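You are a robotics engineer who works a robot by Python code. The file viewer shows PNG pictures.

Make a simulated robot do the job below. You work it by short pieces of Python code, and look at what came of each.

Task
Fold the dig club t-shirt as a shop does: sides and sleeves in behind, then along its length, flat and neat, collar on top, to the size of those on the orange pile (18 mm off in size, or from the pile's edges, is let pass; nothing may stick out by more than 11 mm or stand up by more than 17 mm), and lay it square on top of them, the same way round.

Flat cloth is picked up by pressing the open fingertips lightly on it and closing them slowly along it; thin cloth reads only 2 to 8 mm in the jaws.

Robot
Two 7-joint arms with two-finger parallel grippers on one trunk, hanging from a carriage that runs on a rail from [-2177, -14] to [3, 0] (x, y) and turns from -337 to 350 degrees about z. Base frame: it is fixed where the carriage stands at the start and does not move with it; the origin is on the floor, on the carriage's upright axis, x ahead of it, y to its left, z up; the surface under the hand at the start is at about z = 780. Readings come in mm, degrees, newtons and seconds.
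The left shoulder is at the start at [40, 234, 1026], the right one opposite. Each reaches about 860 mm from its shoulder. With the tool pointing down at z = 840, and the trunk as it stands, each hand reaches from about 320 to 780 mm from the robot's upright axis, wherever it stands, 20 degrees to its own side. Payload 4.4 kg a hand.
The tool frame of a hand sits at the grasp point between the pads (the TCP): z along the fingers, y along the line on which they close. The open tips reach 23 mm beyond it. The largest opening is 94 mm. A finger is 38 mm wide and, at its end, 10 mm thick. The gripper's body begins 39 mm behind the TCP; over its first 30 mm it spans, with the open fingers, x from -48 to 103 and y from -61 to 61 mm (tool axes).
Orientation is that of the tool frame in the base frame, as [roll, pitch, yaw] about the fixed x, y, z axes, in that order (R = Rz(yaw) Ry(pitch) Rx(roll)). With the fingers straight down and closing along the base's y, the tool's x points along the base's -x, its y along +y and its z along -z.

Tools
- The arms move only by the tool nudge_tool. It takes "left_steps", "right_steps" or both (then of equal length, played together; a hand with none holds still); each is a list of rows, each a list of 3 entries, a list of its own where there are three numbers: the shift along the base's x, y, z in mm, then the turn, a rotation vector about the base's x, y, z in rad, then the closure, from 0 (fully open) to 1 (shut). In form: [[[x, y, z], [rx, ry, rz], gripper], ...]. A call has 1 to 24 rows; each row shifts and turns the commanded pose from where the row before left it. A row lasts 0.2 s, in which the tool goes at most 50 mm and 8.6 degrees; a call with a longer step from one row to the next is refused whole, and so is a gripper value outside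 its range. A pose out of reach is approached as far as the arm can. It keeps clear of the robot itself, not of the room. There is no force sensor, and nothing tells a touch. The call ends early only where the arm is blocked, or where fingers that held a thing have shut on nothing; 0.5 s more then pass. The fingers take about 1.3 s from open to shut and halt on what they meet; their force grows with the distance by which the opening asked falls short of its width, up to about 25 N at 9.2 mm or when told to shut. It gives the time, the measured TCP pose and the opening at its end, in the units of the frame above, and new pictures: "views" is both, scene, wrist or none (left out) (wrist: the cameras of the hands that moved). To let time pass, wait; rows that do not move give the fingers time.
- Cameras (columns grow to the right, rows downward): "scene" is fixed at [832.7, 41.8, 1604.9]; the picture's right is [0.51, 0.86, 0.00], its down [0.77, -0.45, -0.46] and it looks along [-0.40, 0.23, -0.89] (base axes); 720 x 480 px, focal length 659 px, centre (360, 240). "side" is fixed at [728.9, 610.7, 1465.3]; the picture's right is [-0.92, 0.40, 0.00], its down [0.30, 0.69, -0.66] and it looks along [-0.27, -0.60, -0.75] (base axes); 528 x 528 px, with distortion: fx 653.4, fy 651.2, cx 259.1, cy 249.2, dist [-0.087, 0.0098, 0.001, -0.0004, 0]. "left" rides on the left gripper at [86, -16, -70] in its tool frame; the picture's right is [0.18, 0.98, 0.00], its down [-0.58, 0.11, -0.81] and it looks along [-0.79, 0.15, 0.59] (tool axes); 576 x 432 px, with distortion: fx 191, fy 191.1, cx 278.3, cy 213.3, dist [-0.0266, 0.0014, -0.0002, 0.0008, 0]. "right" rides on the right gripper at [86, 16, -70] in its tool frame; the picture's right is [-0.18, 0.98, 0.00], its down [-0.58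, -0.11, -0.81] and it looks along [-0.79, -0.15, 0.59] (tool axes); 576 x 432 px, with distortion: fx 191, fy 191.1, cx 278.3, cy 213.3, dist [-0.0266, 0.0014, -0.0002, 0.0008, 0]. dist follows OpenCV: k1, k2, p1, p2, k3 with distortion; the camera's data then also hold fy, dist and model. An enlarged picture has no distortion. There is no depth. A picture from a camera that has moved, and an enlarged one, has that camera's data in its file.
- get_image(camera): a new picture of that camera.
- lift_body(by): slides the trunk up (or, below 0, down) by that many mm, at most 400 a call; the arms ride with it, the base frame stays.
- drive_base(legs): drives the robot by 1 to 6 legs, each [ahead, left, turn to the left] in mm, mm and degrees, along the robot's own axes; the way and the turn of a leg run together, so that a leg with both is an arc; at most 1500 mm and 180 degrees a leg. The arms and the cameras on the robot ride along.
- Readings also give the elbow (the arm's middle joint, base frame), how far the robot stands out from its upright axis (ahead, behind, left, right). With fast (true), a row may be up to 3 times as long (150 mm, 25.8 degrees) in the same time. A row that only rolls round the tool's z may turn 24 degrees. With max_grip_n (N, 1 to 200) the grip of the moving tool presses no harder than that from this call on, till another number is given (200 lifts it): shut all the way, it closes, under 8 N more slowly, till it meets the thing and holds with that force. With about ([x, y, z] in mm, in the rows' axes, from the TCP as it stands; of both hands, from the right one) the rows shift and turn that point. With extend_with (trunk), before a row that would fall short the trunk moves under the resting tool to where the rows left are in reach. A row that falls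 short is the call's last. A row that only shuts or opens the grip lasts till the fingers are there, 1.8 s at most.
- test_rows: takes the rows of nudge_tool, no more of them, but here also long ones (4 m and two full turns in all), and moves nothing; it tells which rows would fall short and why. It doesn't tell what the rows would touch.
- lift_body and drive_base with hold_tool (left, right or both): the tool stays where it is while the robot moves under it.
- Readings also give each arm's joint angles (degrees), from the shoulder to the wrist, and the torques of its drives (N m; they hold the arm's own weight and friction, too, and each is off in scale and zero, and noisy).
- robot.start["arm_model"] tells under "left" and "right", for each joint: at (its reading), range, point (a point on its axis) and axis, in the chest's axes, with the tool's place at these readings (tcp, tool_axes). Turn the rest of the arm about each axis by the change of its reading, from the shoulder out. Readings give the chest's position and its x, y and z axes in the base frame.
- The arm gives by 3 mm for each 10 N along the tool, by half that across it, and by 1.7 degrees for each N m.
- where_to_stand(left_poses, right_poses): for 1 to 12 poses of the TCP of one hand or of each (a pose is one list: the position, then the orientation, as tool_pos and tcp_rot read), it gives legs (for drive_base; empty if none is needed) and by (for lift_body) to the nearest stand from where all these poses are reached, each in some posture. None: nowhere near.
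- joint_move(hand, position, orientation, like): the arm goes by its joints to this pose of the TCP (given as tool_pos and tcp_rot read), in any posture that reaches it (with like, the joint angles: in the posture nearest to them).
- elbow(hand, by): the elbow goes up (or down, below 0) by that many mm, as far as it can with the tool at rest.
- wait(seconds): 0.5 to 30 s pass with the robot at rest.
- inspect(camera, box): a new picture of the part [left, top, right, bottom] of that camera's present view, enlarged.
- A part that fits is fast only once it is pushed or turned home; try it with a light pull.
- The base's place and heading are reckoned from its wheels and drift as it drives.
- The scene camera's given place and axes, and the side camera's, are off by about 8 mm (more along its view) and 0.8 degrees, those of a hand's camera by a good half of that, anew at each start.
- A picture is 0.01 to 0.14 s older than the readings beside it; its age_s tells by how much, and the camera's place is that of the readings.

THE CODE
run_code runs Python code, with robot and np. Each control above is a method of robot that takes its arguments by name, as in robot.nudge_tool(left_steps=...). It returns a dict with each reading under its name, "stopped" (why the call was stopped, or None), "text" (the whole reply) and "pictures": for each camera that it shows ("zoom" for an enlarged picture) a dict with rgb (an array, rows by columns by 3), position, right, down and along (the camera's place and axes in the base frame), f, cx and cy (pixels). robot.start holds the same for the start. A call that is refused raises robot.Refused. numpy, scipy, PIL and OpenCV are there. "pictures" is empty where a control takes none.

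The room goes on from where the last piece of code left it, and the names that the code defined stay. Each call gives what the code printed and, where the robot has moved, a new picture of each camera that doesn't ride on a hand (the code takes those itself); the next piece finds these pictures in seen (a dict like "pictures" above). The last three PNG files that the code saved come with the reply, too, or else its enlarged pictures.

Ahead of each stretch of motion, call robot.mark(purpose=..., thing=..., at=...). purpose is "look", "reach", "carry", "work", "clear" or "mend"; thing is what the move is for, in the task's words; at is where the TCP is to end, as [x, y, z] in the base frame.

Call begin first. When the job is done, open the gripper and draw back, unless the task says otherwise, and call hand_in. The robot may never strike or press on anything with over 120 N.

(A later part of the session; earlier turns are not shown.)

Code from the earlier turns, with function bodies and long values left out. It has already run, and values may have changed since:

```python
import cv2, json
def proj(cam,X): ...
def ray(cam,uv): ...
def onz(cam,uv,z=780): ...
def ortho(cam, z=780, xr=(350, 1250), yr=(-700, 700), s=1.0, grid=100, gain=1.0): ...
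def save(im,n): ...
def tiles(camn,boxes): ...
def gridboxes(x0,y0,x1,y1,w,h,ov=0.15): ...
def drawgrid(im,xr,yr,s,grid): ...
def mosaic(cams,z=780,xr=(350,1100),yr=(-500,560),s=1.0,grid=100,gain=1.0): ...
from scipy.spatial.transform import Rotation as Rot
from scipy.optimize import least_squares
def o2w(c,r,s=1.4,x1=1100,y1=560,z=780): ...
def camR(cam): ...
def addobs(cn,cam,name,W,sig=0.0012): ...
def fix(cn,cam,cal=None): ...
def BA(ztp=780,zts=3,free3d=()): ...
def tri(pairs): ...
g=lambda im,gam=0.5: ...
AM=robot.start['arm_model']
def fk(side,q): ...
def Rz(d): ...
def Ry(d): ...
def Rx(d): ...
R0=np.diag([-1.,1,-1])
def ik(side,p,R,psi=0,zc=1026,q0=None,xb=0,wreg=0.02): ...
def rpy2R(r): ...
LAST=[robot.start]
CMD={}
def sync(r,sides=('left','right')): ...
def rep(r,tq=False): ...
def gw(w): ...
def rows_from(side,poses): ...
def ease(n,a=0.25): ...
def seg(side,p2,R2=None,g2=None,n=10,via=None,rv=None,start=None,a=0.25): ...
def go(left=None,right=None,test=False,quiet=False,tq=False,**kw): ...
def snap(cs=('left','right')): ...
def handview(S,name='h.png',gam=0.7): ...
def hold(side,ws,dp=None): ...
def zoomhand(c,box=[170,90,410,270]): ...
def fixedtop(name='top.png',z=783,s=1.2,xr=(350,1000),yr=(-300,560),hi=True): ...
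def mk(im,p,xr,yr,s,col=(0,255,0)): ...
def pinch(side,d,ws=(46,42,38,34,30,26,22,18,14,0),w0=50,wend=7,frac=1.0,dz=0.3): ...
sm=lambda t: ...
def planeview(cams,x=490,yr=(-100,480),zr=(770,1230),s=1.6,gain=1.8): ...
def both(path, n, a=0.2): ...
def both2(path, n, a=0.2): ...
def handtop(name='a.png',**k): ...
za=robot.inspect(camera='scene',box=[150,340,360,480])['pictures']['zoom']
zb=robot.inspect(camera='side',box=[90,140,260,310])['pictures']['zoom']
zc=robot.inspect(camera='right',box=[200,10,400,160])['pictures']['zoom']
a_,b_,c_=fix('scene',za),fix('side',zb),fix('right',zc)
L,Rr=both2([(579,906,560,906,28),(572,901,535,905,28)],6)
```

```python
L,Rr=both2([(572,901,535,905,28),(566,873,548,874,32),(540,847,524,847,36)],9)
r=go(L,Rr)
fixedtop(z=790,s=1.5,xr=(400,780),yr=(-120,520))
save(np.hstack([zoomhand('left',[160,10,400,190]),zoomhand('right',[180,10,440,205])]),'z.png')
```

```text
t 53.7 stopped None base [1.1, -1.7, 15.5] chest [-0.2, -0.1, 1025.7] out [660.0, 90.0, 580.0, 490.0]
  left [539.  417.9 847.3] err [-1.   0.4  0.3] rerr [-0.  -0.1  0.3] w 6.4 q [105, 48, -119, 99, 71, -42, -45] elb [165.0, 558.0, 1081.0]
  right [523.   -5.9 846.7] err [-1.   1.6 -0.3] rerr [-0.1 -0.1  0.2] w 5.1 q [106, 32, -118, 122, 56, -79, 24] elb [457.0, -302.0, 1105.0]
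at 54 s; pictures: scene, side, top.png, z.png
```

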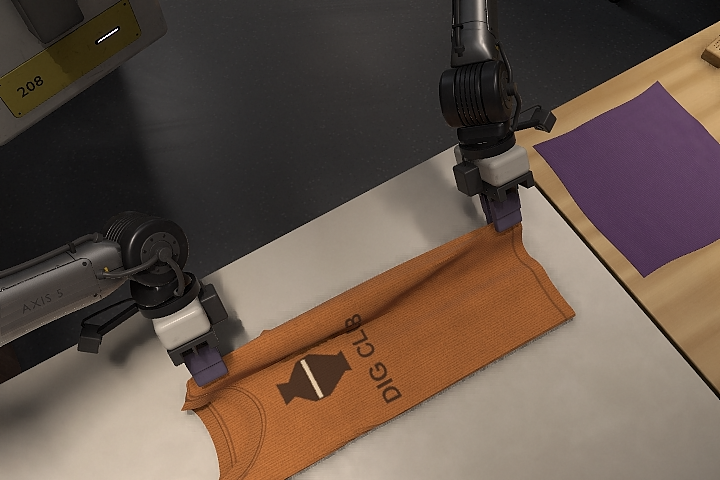

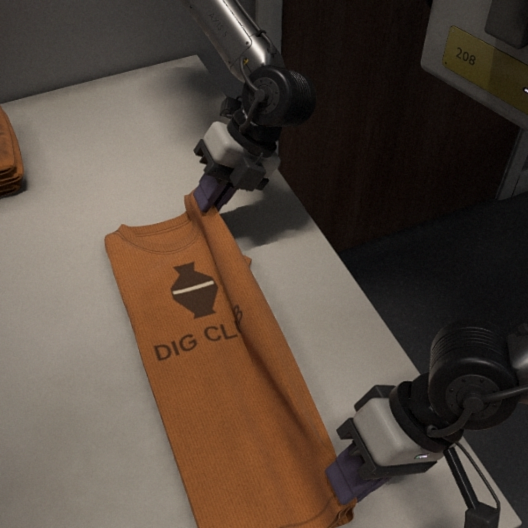

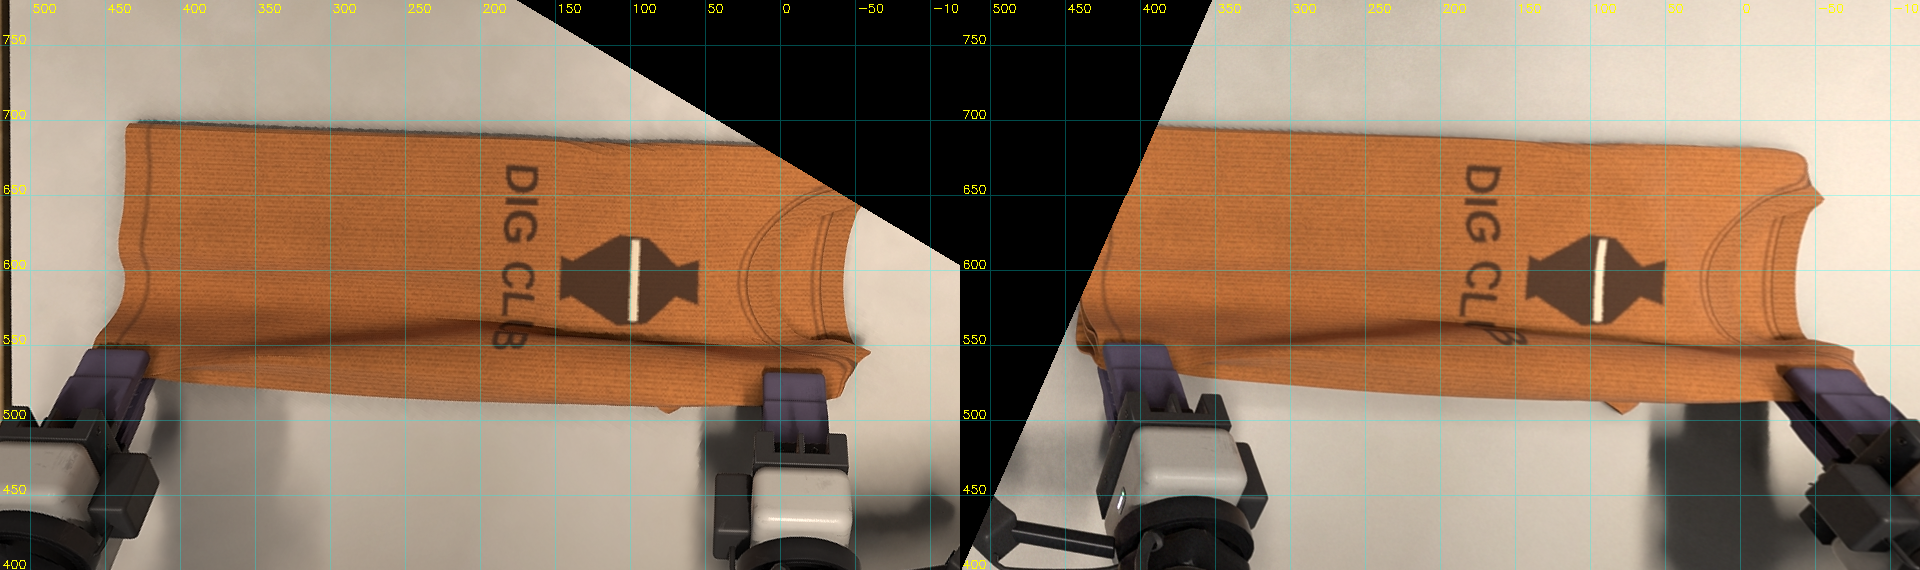

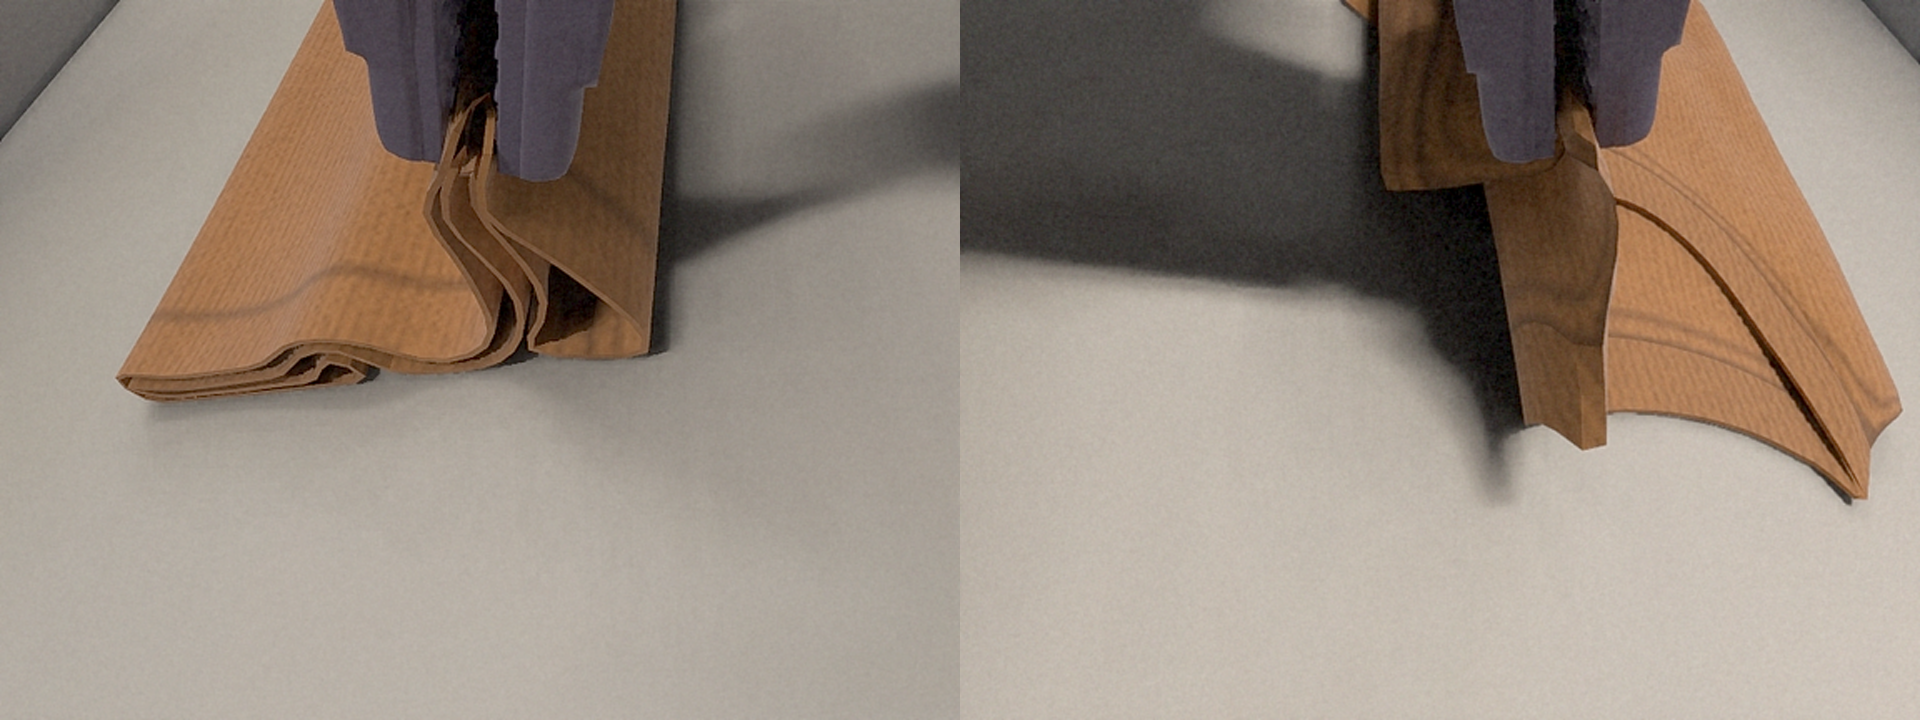

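```python
L,Rr=both2([(540,847,524,847,36),(515,836,503,836,39),(495,826,486,826,41)],7)
r=go(L,Rr)
fixedtop(z=790,s=1.5,xr=(400,780),yr=(-120,520))
save(np.hstack([zoomhand('left',[160,10,440,220]),zoomhand('right',[140,10,420,220])]),'z.png')
```

```text
t 55.9 stopped None base [1.1, -1.7, 15.5] chest [-0.2, 0.0, 1025.7] out [620.0, 90.0, 610.0, 480.0]
  left [494.1 418.4 825.7] err [-0.9  0.9 -0.3] rerr [-0.  -0.2  0.4] w 6.4 q [102, 56, -118, 110, 53, -41, -32] elb [125.0, 581.0, 1058.0]
  right [484.9  -6.1 825.6] err [-1.1  1.4 -0.4] rerr [0.1 0.2 0.1] w 5.1 q [103, 30, -120, 129, 48, -85, 34] elb [463.0, -287.0, 1088.0]
at 56 s; pictures: scene, side, top.png, z.png
```

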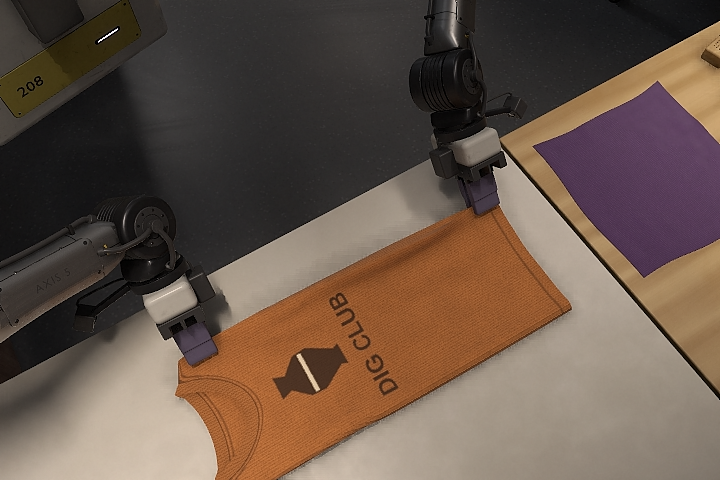

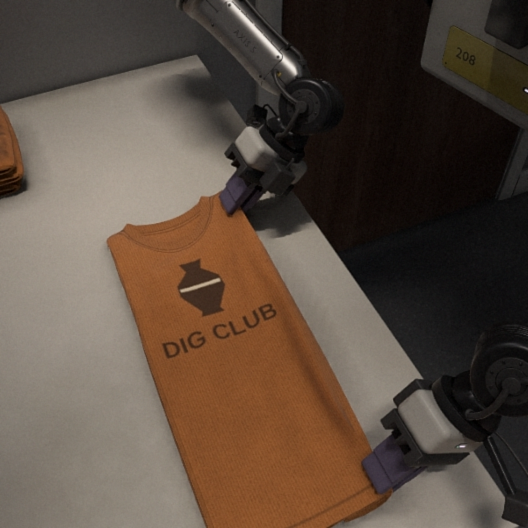

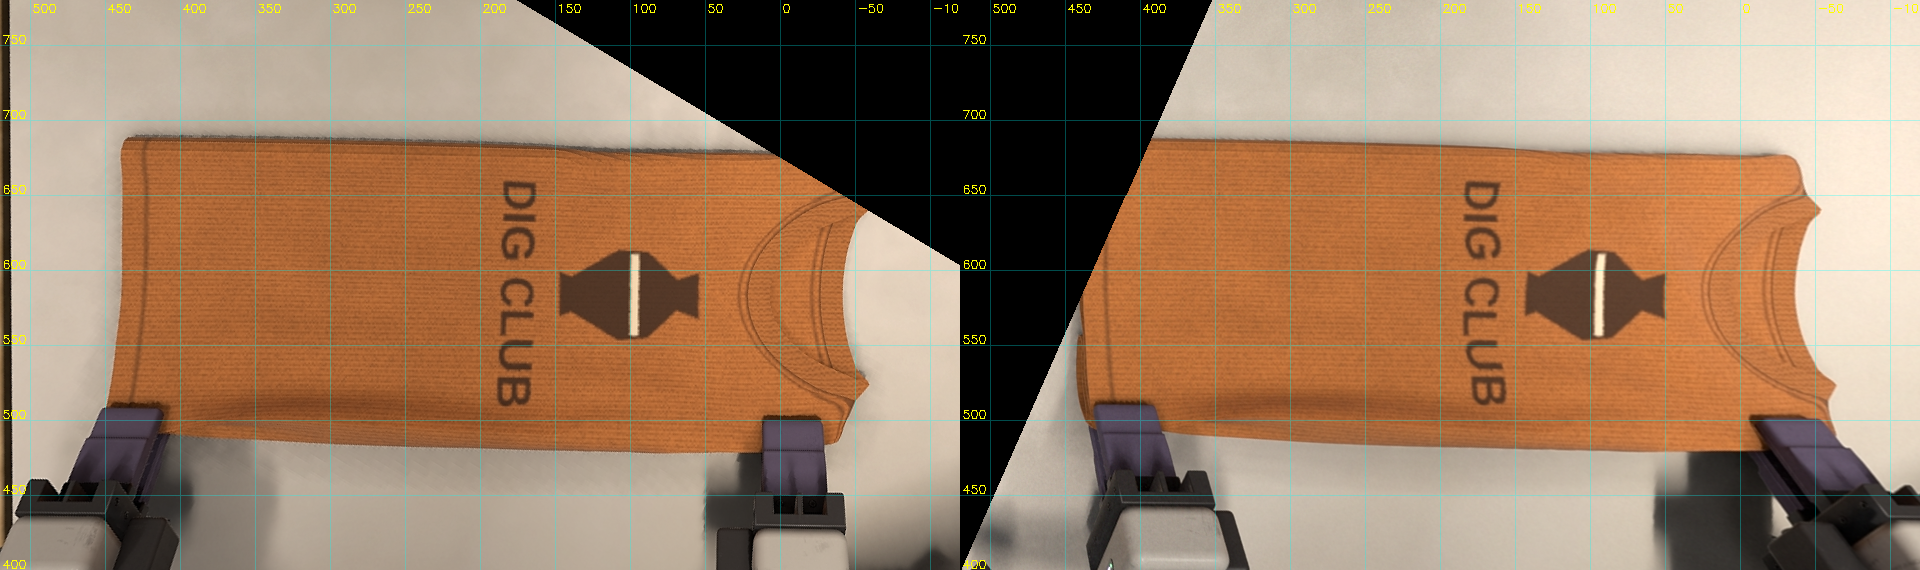

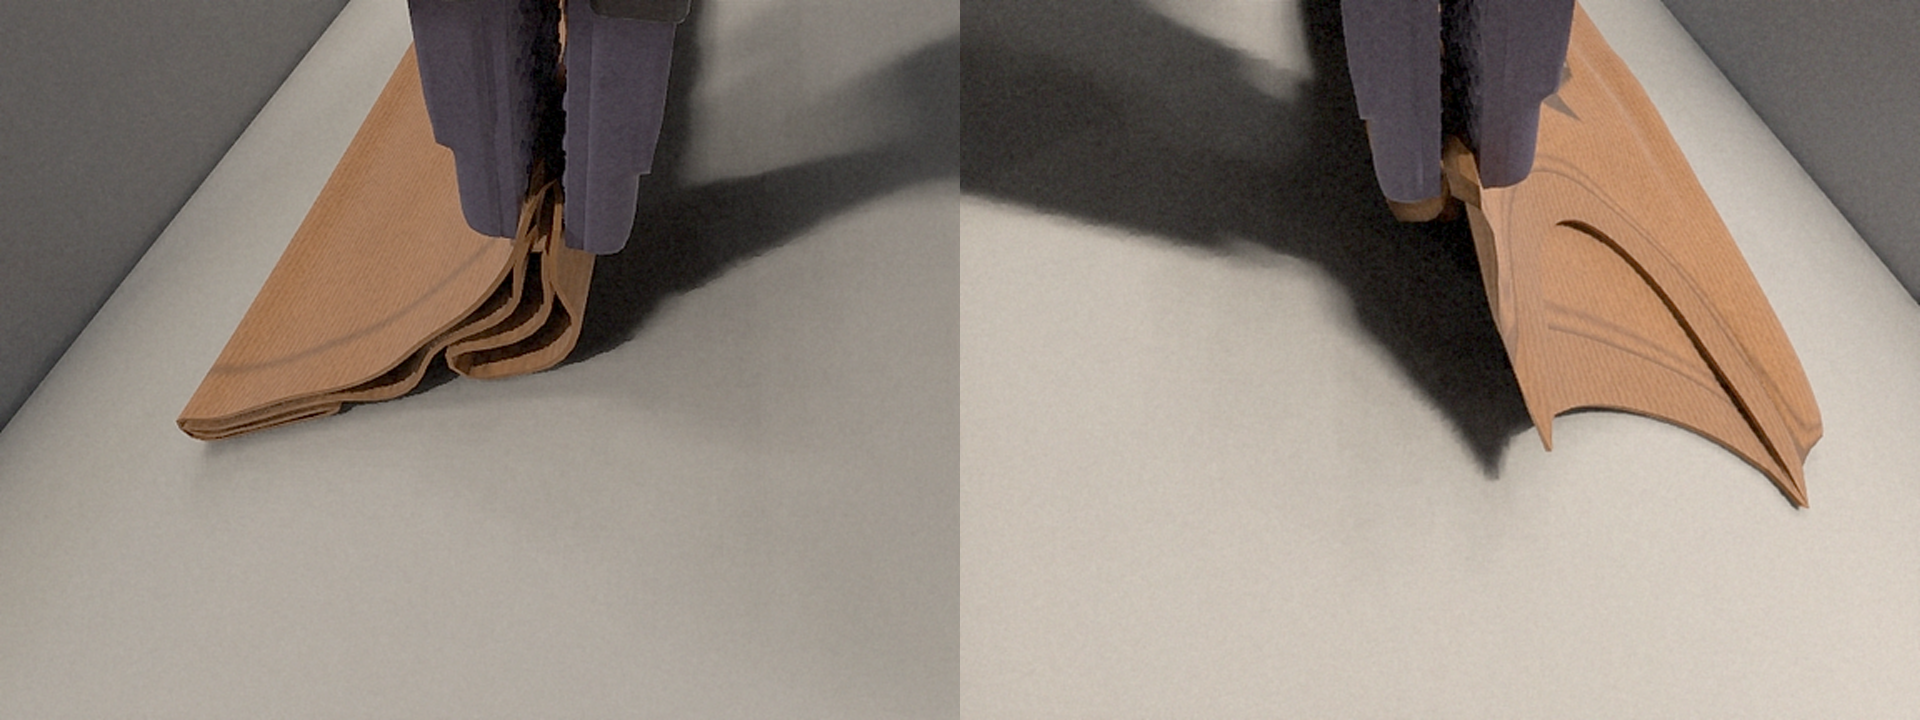

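```python
L,Rr=both2([(495,826,486,826,41),(490,812,482,812,43)],4)
r=go(L,Rr)
robot.mark(purpose='clear',thing='dig club t-shirt (let go of the side fold)',at=[455,417,860])
def release(side,w0=6):
    p,R=CMD[side]; up=R[:,1]*np.sign(R[2,1]); out=[]
    for w,k in ((16,0.0),(24,.25),(32,.6),(32,.9),(32,1.)):
        out.append((p+up*k*(32-w0)/2,R,gw(w)))
    return out+seg(side,out[-1][0]+np.array([-45,0,32]),g2=gw(45),n=6,start=out[-1],via=out[-1][0]+np.array([-28,0,4]))
L,Rr=release('left'),release('right')
go(L,Rr,test=True)
r=go(L,Rr)
fixedtop(z=788,s=1.5,xr=(400,780),yr=(-120,520))
save(np.hstack([zoomhand('left',[60,10,420,280]),zoomhand('right',[140,10,500,280])]),'z.png')
```

```text
t 57.4 stopped None base [1.1, -1.7, 15.5] chest [-0.1, -0.1, 1026.7] out [610.0, 90.0, 610.0, 470.0]
  left [489.2 417.2 812.3] err [-0.8 -0.3  0.3] rerr [-0.  -0.1  0.2] w 6.4 q [100, 56, -119, 111, 47, -40, -27] elb [122.0, 583.0, 1050.0]
  right [481.1  -6.7 811.7] err [-0.9  0.8 -0.3] rerr [-0.  -0.1 -0. ] w 5.1 q [102, 29, -122, 130, 43, -87, 37] elb [466.0, -278.0, 1081.0]
max step [(np.float64(12.1), np.float64(0.0)), (np.float64(12.1), np.float64(0.0))]
every row is in reach
t 60.4 stopped None base [1.1, -1.7, 15.5] chest [-0.1, 0.0, 1026.5] out [590.0, 90.0, 630.0, 460.0]
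  left [454.1 417.4 853. ] err [-0.4  0.1  0.1] rerr [-0.  -0.1  0.2] w 43.5 q [105, 62, -118, 119, 51, -44, -30] elb [84.0, 595.0, 1063.0]
  right [446.1  -6.4 852.9] err [-0.4  1.3  0. ] rerr [-0.  -0.1  0.1] w 43.7 q [105, 28, -117, 136, 50, -92, 39] elb [463.0, -275.0, 1103.0]
at 60 s; pictures: scene, side, top.png, z.png
```

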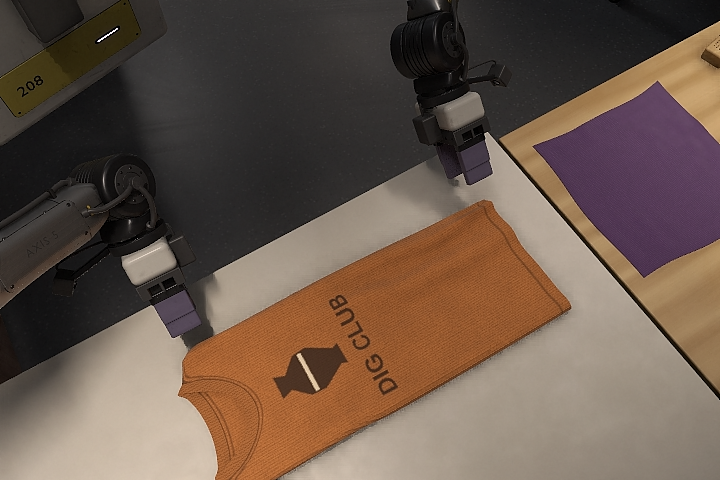

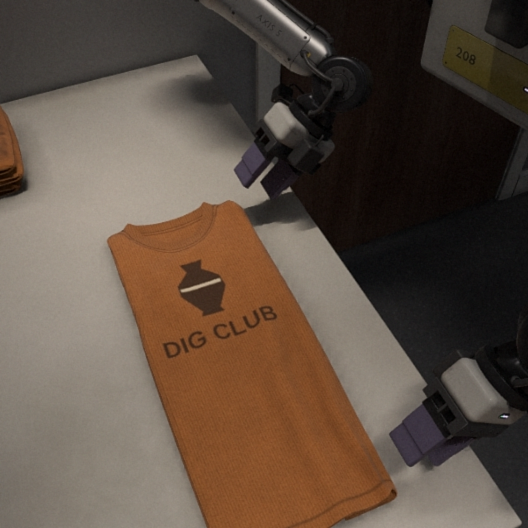

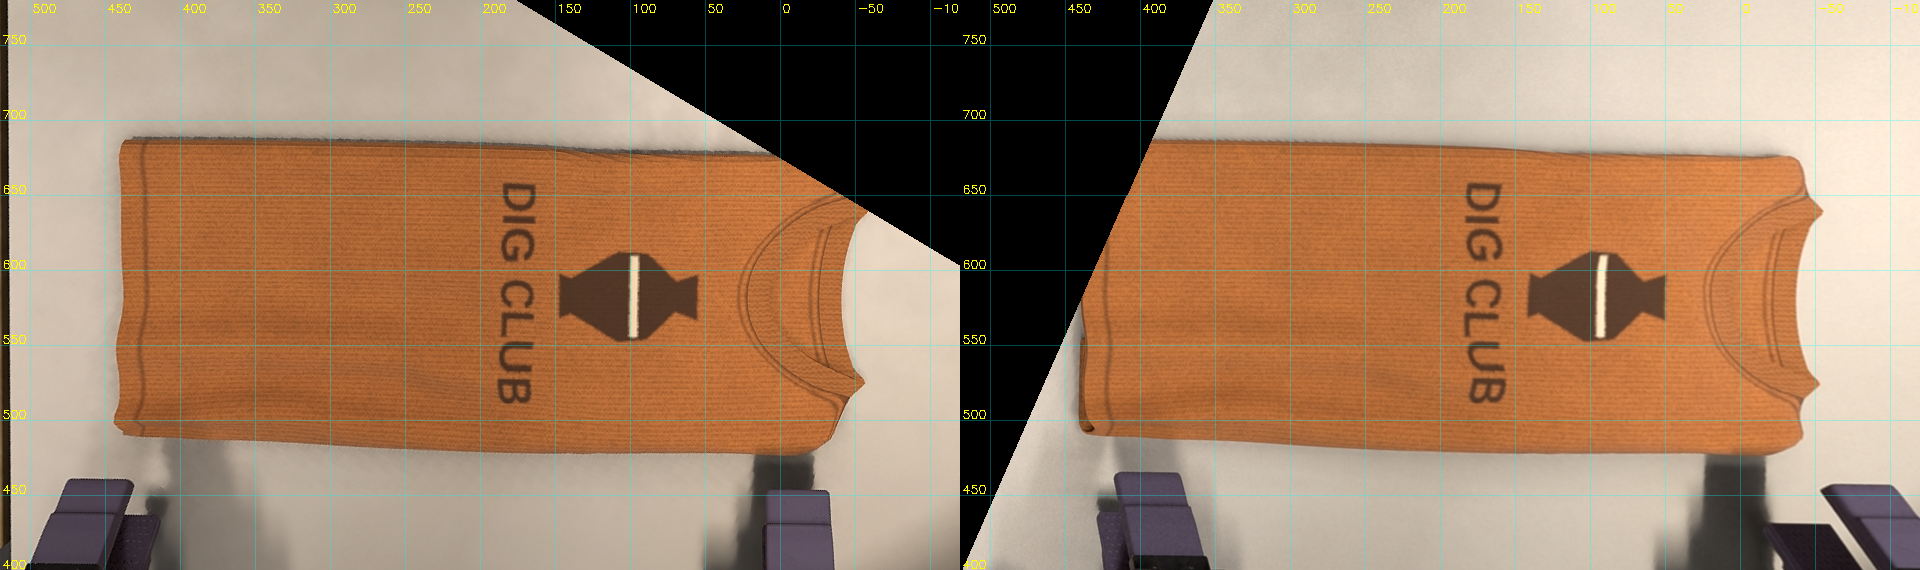

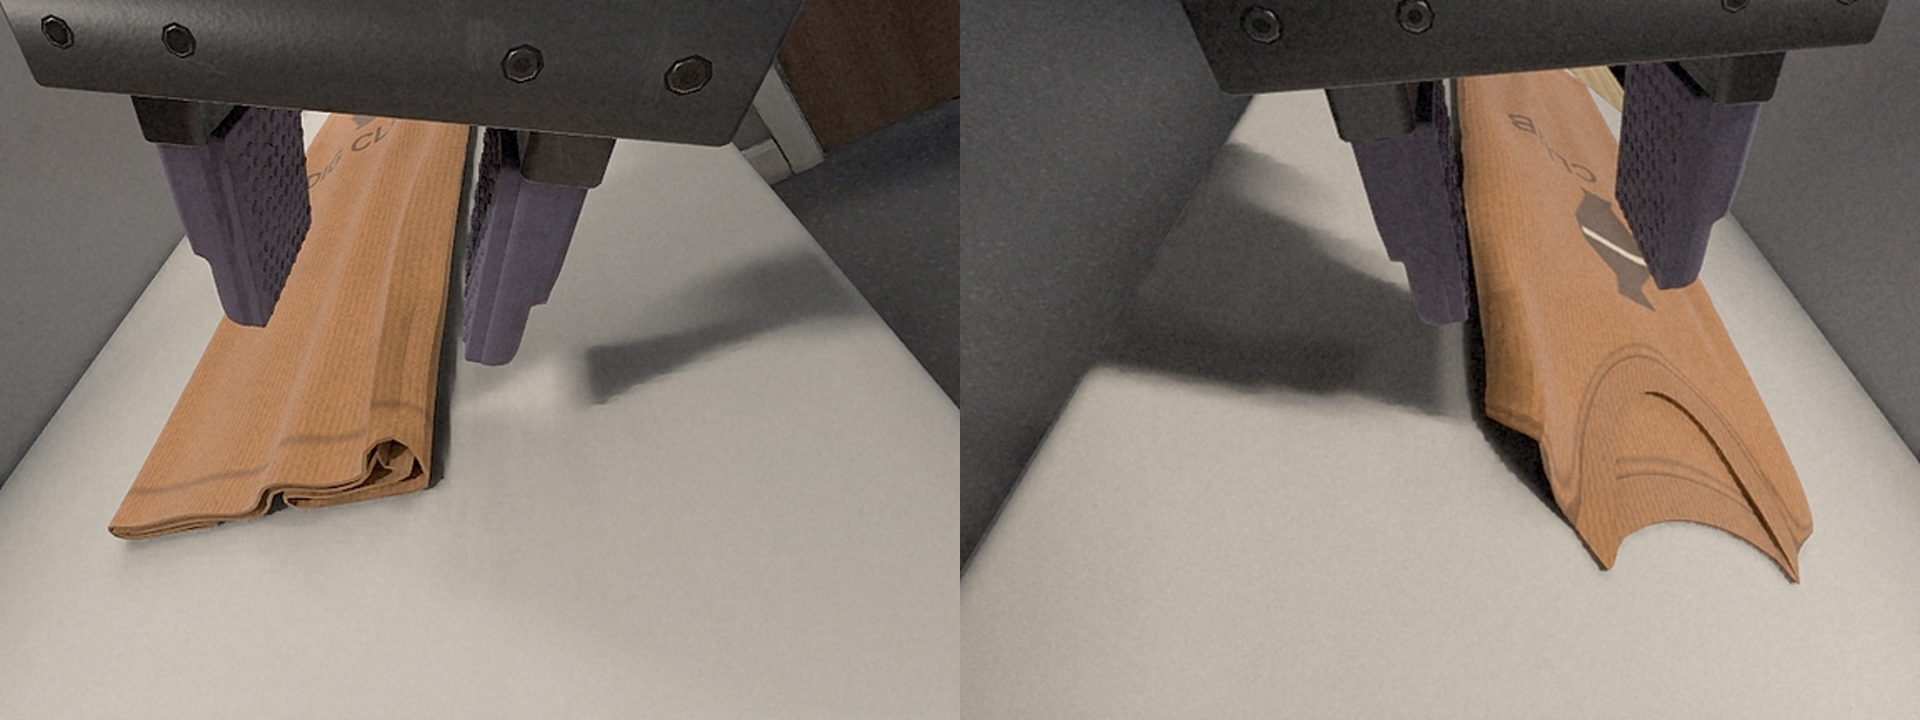

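```python
zl=robot.inspect(camera='left',box=[240,50,400,170])['pictures']['zoom']
zs=robot.inspect(camera='side',box=[320,440,408,528])['pictures']['zoom']
zc=robot.inspect(camera='scene',box=[450,180,540,240])['pictures']['zoom']
save(cv2.resize(g(zl['rgb'],.6),None,fx=2.4,fy=2.4,interpolation=cv2.INTER_CUBIC),'a.png')
save(np.hstack([g(zs['rgb'],.6)[:480],g(zc['rgb'],.7)]),'b.png')
import shutil,importlib
print([ (m,importlib.util.find_spec(m) is not None) for m in ('numba','matplotlib')], shutil.which('gcc'))
```

```text
[('numba', False), ('matplotlib', False)] None
at 60 s; pictures: a.png, b.png
```

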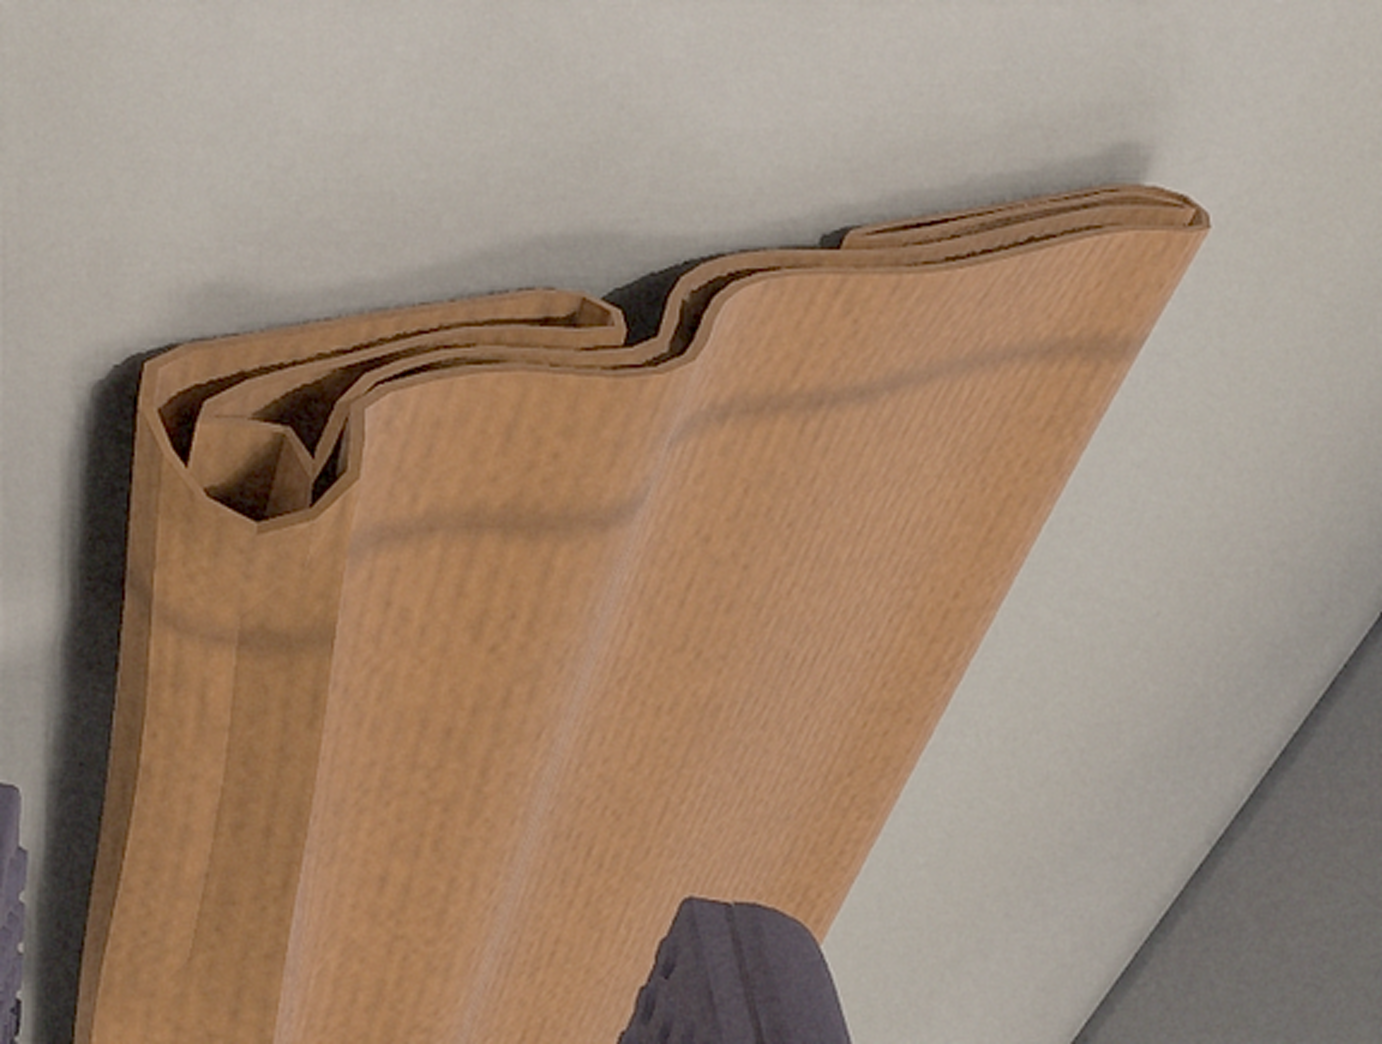

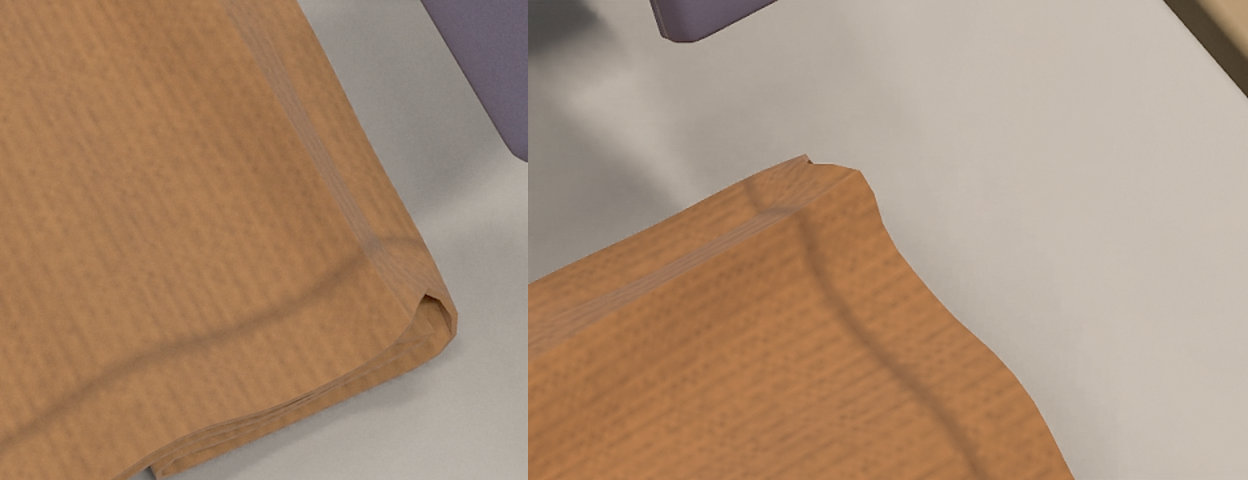

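```python
def ik_el(side,p,R,psi,zc,q0,sw,xb=0):
    # sw: swivel, 0 = elbow out to own side, 90 = up
    C=Rz(psi); o=np.array([xb,0,zc]); pc=C.T@(np.array(p,float)-o); Rc_=C.T@R
    rg=np.array(AM[side]['range']); q0=np.clip(np.array(q0,float),rg[:,0]+2.1,rg[:,1]-2.1)
    def f(q):
        a,b,pts,_=fk(side,q)
        return np.concatenate([a-pc,np.degrees(Rot.from_matrix(b@Rc_.T).as_rotvec())*3,[0.5*(swv(side,pts)-sw)],0.003*(q-q0)])
    s=least_squares(f,q0,bounds=(rg[:,0]+2,rg[:,1]-2))
    a,b,pts,_=fk(side,s.x)
    return s.x,np.linalg.norm(s.fun[:6]),(C@pts.T).T+o,swv(side,pts)
def swv(side,pts):
    u=pts[5]-pts[1];u/=np.linalg.norm(u); e=pts[3]-pts[1]; h=np.cross(u,[0,0,1.]);h/=np.linalg.norm(h); up=np.cross(h,u)
    return np.degrees(np.arctan2(e@up,e@h*(1 if side=='right' else -1)))
print('now',swv('right',fk('right',LAST[0]['right_joint angles'])[2]))
RT=lambda t:Ry(-t)@Rz(90)@R0
for psi in (40,50):
  for zc in (1026,1126):
    for sw in (20,45,65):
        print('psi',psi,'zc',zc,'sw',sw); q=[110,45,-110,40,90,-60,-60]
        for p,t in [((985,-285,1080),50),((880,-285,960),50),((768,-285,853),60)]:
            q,e,pts,s_=ik_el('right',p,RT(t),psi,zc,q,sw); print('   ',q.round(0),round(e,1),pts[3].round(0),round(s_))
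```

```text
now 21.91756392107221
psi 40 zc 1026 sw 20
    [ 115.   53. -132.   10.  120.  -50.  -97.] 5.7 [ 541. -223. 1109.] 20
    [ 107.   56. -145.   10.  144.  -63. -105.] 88.6 [ 544. -241. 1068.] 20
    [  86.   65. -124.   10.  162.  -70. -131.] 188.5 [ 530. -290.  997.] 20
psi 40 zc 1026 sw 45
    [ 116.   52. -145.   11.  132.  -48.  -98.] 5.7 [ 541. -225. 1110.] 34
    [ 146.   85. -145.   75.   65.  -49.  -52.] 4.4 [ 458. -407. 1053.] 2
    [  3. 113. -44. 106.   6. -34.  35.] 0.0 [ 421. -414. 1152.] 45
psi 40 zc 1026 sw 65
    [ 116.   52. -145.   11.  131.  -48.  -97.] 5.8 [ 541. -225. 1110.] 34
    [ 145.   84. -145.   74.   66.  -49.  -51.] 6.3 [ 460. -405. 1055.] 3
    [-18. 124. -39. 106.  -8. -34.  65.] 0.0 [ 451. -347. 1202.] 65
psi 40 zc 1126 sw 20
    [ 110.   62. -126.   28.  107.  -40.  -85.] 0.0 [ 534. -273. 1175.] 20
    [ 130.   85. -145.   75.   59.  -36.  -39.] 0.6 [ 461. -404. 1137.] 14
    [ 107.   99. -136.   99.    5.  -38.    9.] 0.0 [ 401. -457. 1094.] 20
psi 40 zc 1126 sw 45
    [ 113.   59. -145.   26.  126.  -37.  -90.] 1.6 [ 537. -261. 1185.] 36
    [ 129.   85. -145.   75.   60.  -35.  -39.] 2.8 [ 463. -402. 1139.] 15
    [-14. 102. -34.  99.  -7. -38.  42.] 0.0 [ 449. -412. 1177.] 45
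psi 40 zc 1126 sw 65
    [ 105.   54. -145.   11.  142.  -42. -100.] 6.9 [ 548. -227. 1160.] 43
    [ 129.   84. -145.   74.   60.  -35.  -39.] 4.5 [ 465. -400. 1140.] 16
    [-37. 114. -26.  99. -14. -41.  67.] 0.0 [ 487. -351. 1221.] 65
psi 50 zc 1026 sw 20
    [ 138.   69. -145.   24.  106.  -51.  -91.] 2.6 [ 545. -249. 1120.] 12
    [ 39. 109. -55.  80.  75. -36. -47.] 0.0 [ 451. -390. 1115.] 20
    [ 75. 118. -98. 108.  20. -36.  -2.] 0.0 [ 377. -452. 1061.] 20
psi 50 zc 1026 sw 45
    [ 127.   64. -145.   11.  121.  -53. -101.] 6.8 [ 559. -211. 1113.] 21
    [ 10. 119. -48.  80.  89. -19. -42.] 0.0 [ 459. -344. 1189.] 45
    [ 34. 118. -79. 108.   1. -32.  36.] 0.0 [ 417. -402. 1155.] 45
psi 50 zc 1026 sw 65
    [ 127.   64. -145.   11.  121.  -53. -100.] 7.0 [ 559. -211. 1113.] 21
    [ -6. 127. -50.  80. 118.  -6. -56.] 0.0 [ 473. -289. 1228.] 65
    [   2.  124.  -66.  108.  162.   35. -107.] 0.9 [ 460. -325. 1212.] 68
psi 50 zc 1126 sw 20
    [ 136.   79. -145.   39.   95.  -41.  -80.] 1.8 [ 536. -292. 1174.] 11
    [ 59. 103. -79.  80.  61. -31. -37.] 0.0 [ 462. -392. 1160.] 20
    [  96.  114. -125.  102.    3.  -35.    8.] 0.0 [ 392. -445. 1095.] 20
psi 50 zc 1126 sw 45
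    [ 133.   77. -145.   35.  101.  -41.  -84.] 6.5 [ 541. -280. 1178.] 15
    [  9. 110. -52.  80.  60. -16. -16.] 0.0 [ 483. -350. 1232.] 45
    [ 47. 107. -97. 102. -12. -37.  44.] 0.0 [ 446. -403. 1179.] 45
psi 50 zc 1126 sw 65
    [ 128.   74. -145.   30.  110.  -41.  -89.] 11.6 [ 548. -264. 1179.] 20
    [-13. 118. -47.  80.  20.  -6.  39.] 0.0 [ 503. -297. 1271.] 65
    [  1. 110. -66. 102. -20. -41.  69.] 0.0 [ 490. -344. 1225.] 65
at 60 s; pictures: none, as the robot has not moved
```

```python
for psi in (40,48,56):
  for zc in (1300,1370):
    for sw in (20,40):
        print('psi',psi,'zc',zc,'sw',sw); q=[70,60,-90,30,70,-30,-60]
        for p,t in [((980,-285,1075),52),((880,-285,965),54),((768,-285,853),60)]:
            q,e,pts,s_=ik_el('right',p,RT(t),psi,zc,q,sw); print('   ',q.round(0),round(e,1),pts[3].round(0),round(s_))
```

```text
psi 40 zc 1300 sw 20
    [  77.   62. -100.   27.  100.  -23.  -82.] 0.0 [ 534. -273. 1250.] 20
    [ 42.  76. -70.  63.  28. -21. -11.] 0.0 [ 476. -372. 1219.] 20
    [ -4.  69. -34.  76. -22. -32.  29.] 0.0 [ 415. -407. 1150.] 20
psi 40 zc 1300 sw 40
    [  86.   61. -127.   27.  125.  -18.  -88.] 0.0 [ 539. -264. 1266.] 40
    [  81.   75. -126.   63.   14.  -17.   21.] 0.0 [ 500. -350. 1262.] 40
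    [ 28.  76. -81.  76. -25. -37.  50.] 0.0 [ 458. -386. 1194.] 40
psi 40 zc 1370 sw 20
    [  66.   53.  -94.   10.  123.  -20. -105.] 7.7 [ 536. -223. 1266.] 20
    [  54.   68. -103.   49.  162.   12. -130.] 9.4 [ 499. -325. 1266.] 40
    [   6.   61.  -45.   60.  144.   28. -138.] 0.0 [ 417. -368. 1170.] 20
psi 40 zc 1370 sw 40
    [  68.   53. -115.   10.  146.  -18. -109.] 7.7 [ 536. -223. 1266.] 40
    [  65.   67. -121.   50.  162.   13. -121.] 4.7 [ 510. -312. 1281.] 49
    [  24.   65.  -79.   60.  146.   34. -121.] 0.0 [ 454. -351. 1203.] 40
psi 48 zc 1300 sw 20
    [ 70.  78. -93.  38.  91. -22. -73.] 0.0 [ 537. -291. 1261.] 20
    [-20.  80.  -8.  67.  25. -21. -10.] 0.0 [ 477. -369. 1222.] 20
    [-34.  65.  -2.  78. -25. -30.  29.] 0.0 [ 411. -400. 1151.] 20
psi 48 zc 1300 sw 40
    [  94.   75. -135.   38.  115.  -15.  -78.] 0.0 [ 545. -278. 1286.] 40
    [  92.   85. -145.   66.  162.   16. -123.] 11.3 [ 513. -335. 1277.] 48
    [ -25.   76.  -27.   78.  151.   36. -129.] 0.0 [ 458. -381. 1196.] 40
psi 48 zc 1370 sw 20
    [ 55.  69. -79.  24. 108. -18. -93.] 0.0 [ 544. -250. 1279.] 20
    [  22.   77.  -68.   55.  162.   13. -134.] 7.6 [ 503. -327. 1270.] 38
    [ -17.   60.  -19.   63.  140.   27. -137.] 0.0 [ 417. -362. 1172.] 20
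psi 48 zc 1370 sw 40
    [  65.   68. -108.   24.  136.  -14. -101.] 0.0 [ 549. -244. 1291.] 40
    [  41.   78.  -93.   55.  162.   15. -126.] 2.8 [ 515. -316. 1286.] 46
    [  -5.   68.  -48.   63.  141.   34. -120.] 0.0 [ 456. -348. 1205.] 40
psi 56 zc 1300 sw 20
    [-20.  86.  -3.  43.  90. -21. -73.] 0.0 [ 538. -289. 1266.] 20
    [-58.  72.  31.  69.  25. -19. -12.] 0.0 [ 475. -359. 1223.] 20
    [-51.  57.  17.  79. -29. -28.  30.] 0.0 [ 405. -387. 1151.] 20
psi 56 zc 1300 sw 40
    [ 109.   88. -145.   42.  108.  -16.  -78.] 1.6 [ 546. -278. 1285.] 34
    [  97.   99. -142.   69.    3.  -16.   28.] 0.0 [ 504. -338. 1271.] 40
    [-55.  68.   5.  79. -33. -35.  52.] 0.0 [ 453. -371. 1197.] 40
psi 56 zc 1370 sw 20
    [ 18.  78. -41.  32. 103. -17. -88.] 0.0 [ 546. -258. 1287.] 20
    [ -32.   75.  -10.   57.  162.   13. -139.] 5.5 [ 501. -322. 1269.] 35
    [ -35.   54.    1.   64.  134.   25. -134.] 0.0 [ 413. -350. 1172.] 20
psi 56 zc 1370 sw 40
    [ 43.  81. -86.  32. 132. -11. -99.] 0.0 [ 555. -249. 1305.] 40
    [ -28.   79.  -20.   58.  162.   14. -132.] 0.8 [ 513. -313. 1285.] 42
    [ -32.   64.  -19.   64.  136.   33. -118.] 0.0 [ 454. -339. 1206.] 40
at 60 s; pictures: none, as the robot has not moved
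```

```python
robot.mark(purpose='work',thing='dig club t-shirt (smooth the two pinched corners flat)',at=[497,417,808])
def pat(side,x,y,R,n1=9):
    A=seg(side,[x+12,y,834],R,1.,n=n1,via=[x,y,858])
    B=seg(side,[x,y,808],n=5,start=A[-1],via=[x+10,y,820])
    return A+B
L=pat('left',497,418,Ry(-4)@Rz(-90)@R0); Rr=pat('right',486,-13,Ry(-4)@Rz(90)@R0)
go(L,Rr,test=True)
r=go(L,Rr,tq=True)
save(np.hstack([zoomhand('left',[160,50,400,230]),zoomhand('right',[160,50,400,230])]),'z.png')
```

```text
max step [(np.float64(9.6), np.float64(5.3)), (np.float64(9.1), np.float64(5.3))]
every row is in reach
t 63.6 stopped None base [1.1, -1.7, 15.5] chest [0.3, 0.1, 1026.6] out [640.0, 90.0, 550.0, 510.0]
  left [497.  418.3 808.6] err [0.  0.3 0.6] rerr [-0.2 -0.3 -0.1] w 0.0 q [103, 42, -120, 90, 99, -65, -61] elb [199.0, 535.0, 1080.0]
    tq [22.46, -1.01, 7.47, -1.89, 0.01, -0.1, 0.02]
  right [486.3 -11.6 808.6] err [0.3 1.4 0.6] rerr [ 0.2 -0.1 -0.3] w 0.0 q [100, 36, -112, 115, 86, -72, 4] elb [457.0, -323.0, 1070.0]
    tq [19.4, 0.35, 7.9, 0.0, -0.13, 0.04, -0.26]
at 64 s; pictures: scene, side, z.png
```

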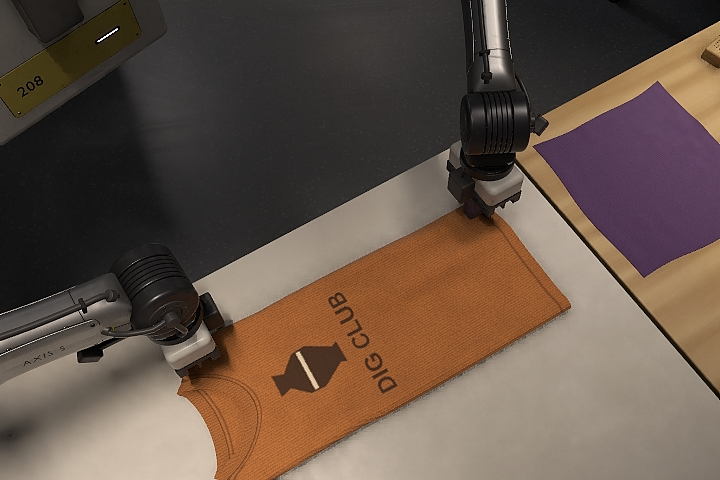

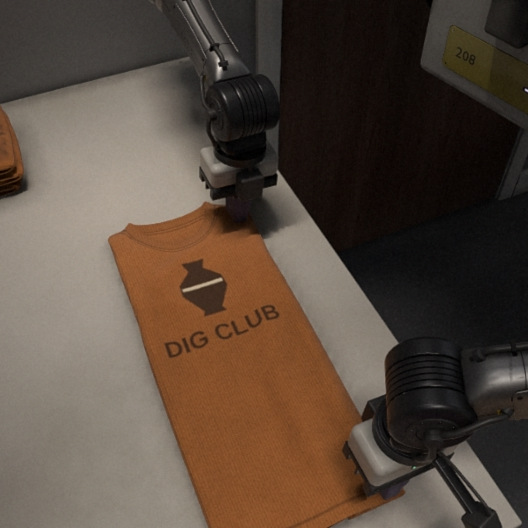

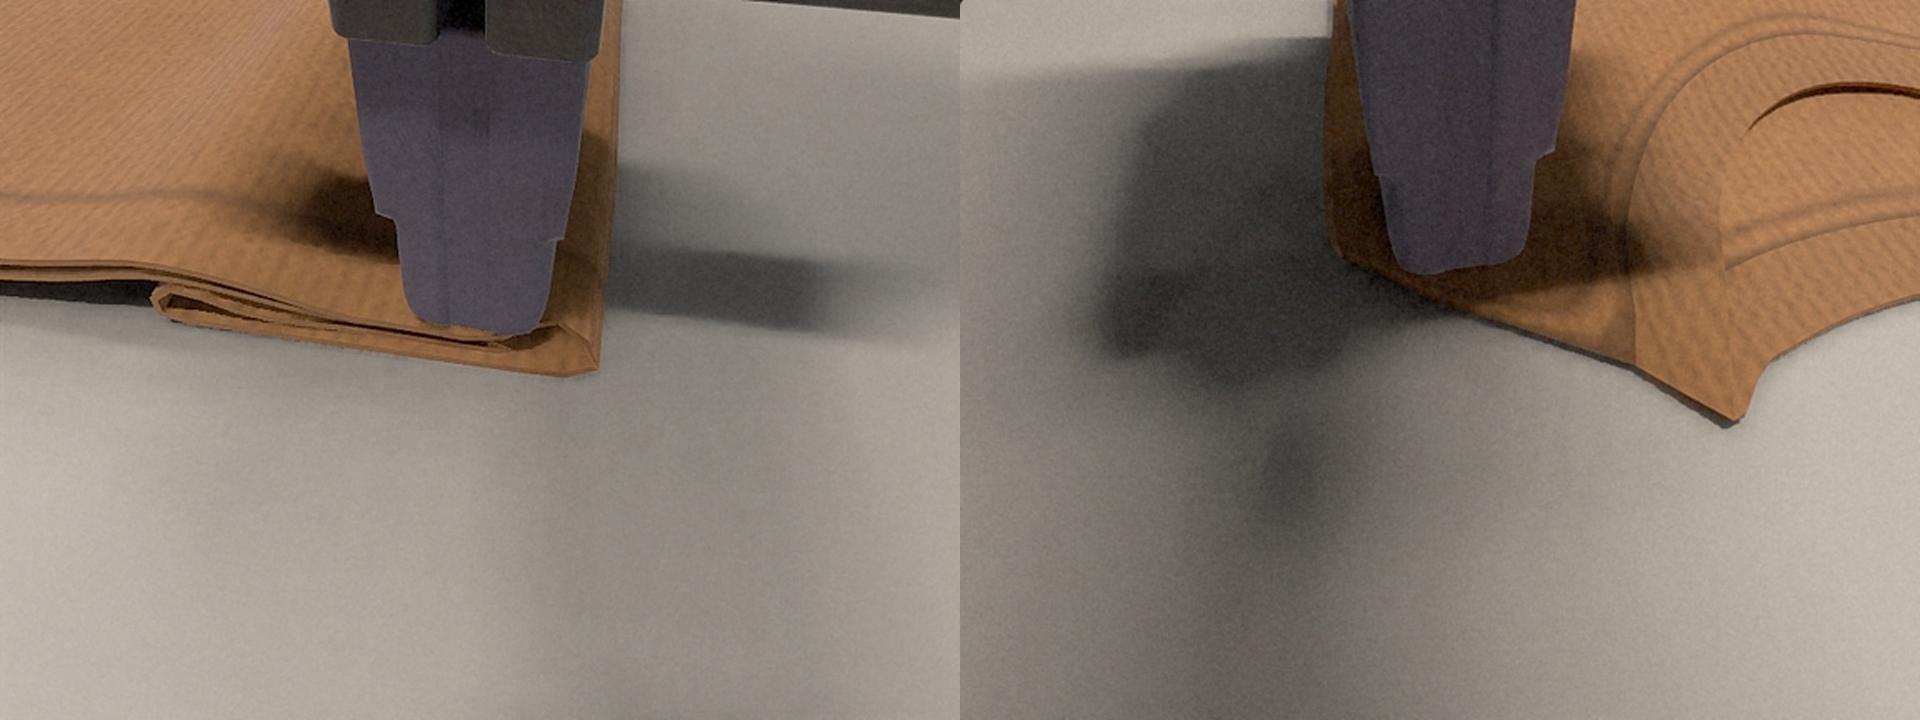

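```python
robot.mark(purpose='clear',thing='dig club t-shirt (lift off the smoothed corners)',at=[490,425,865])
L=seg('left',[490,425,865],g2=gw(20),n=4); Rr=seg('right',[488,-6,865],g2=gw(20),n=4)
r=go(L,Rr)
fixedtop(z=788,s=1.5,xr=(400,780),yr=(-120,520))
save(np.hstack([zoomhand('left',[140,10,380,190]),zoomhand('right',[140,10,380,190])]),'z.png')
```

```text
t 65.0 stopped None base [1.1, -1.7, 15.5] chest [-0.1, 0.1, 1026.1] out [630.0, 90.0, 560.0, 500.0]
  left [489.2 425.9 865.5] err [-0.8  0.9  0.5] rerr [ 0.2  0.1 -0.1] w 19.8 q [110, 44, -120, 91, 102, -71, -63] elb [183.0, 540.0, 1109.0]
  right [487.1  -4.4 865.1] err [-0.9  1.6  0.1] rerr [ 0.2 -0.1 -0.3] w 19.5 q [105, 36, -109, 115, 93, -76, 3] elb [452.0, -322.0, 1101.0]
at 65 s; pictures: scene, side, top.png, z.png
```

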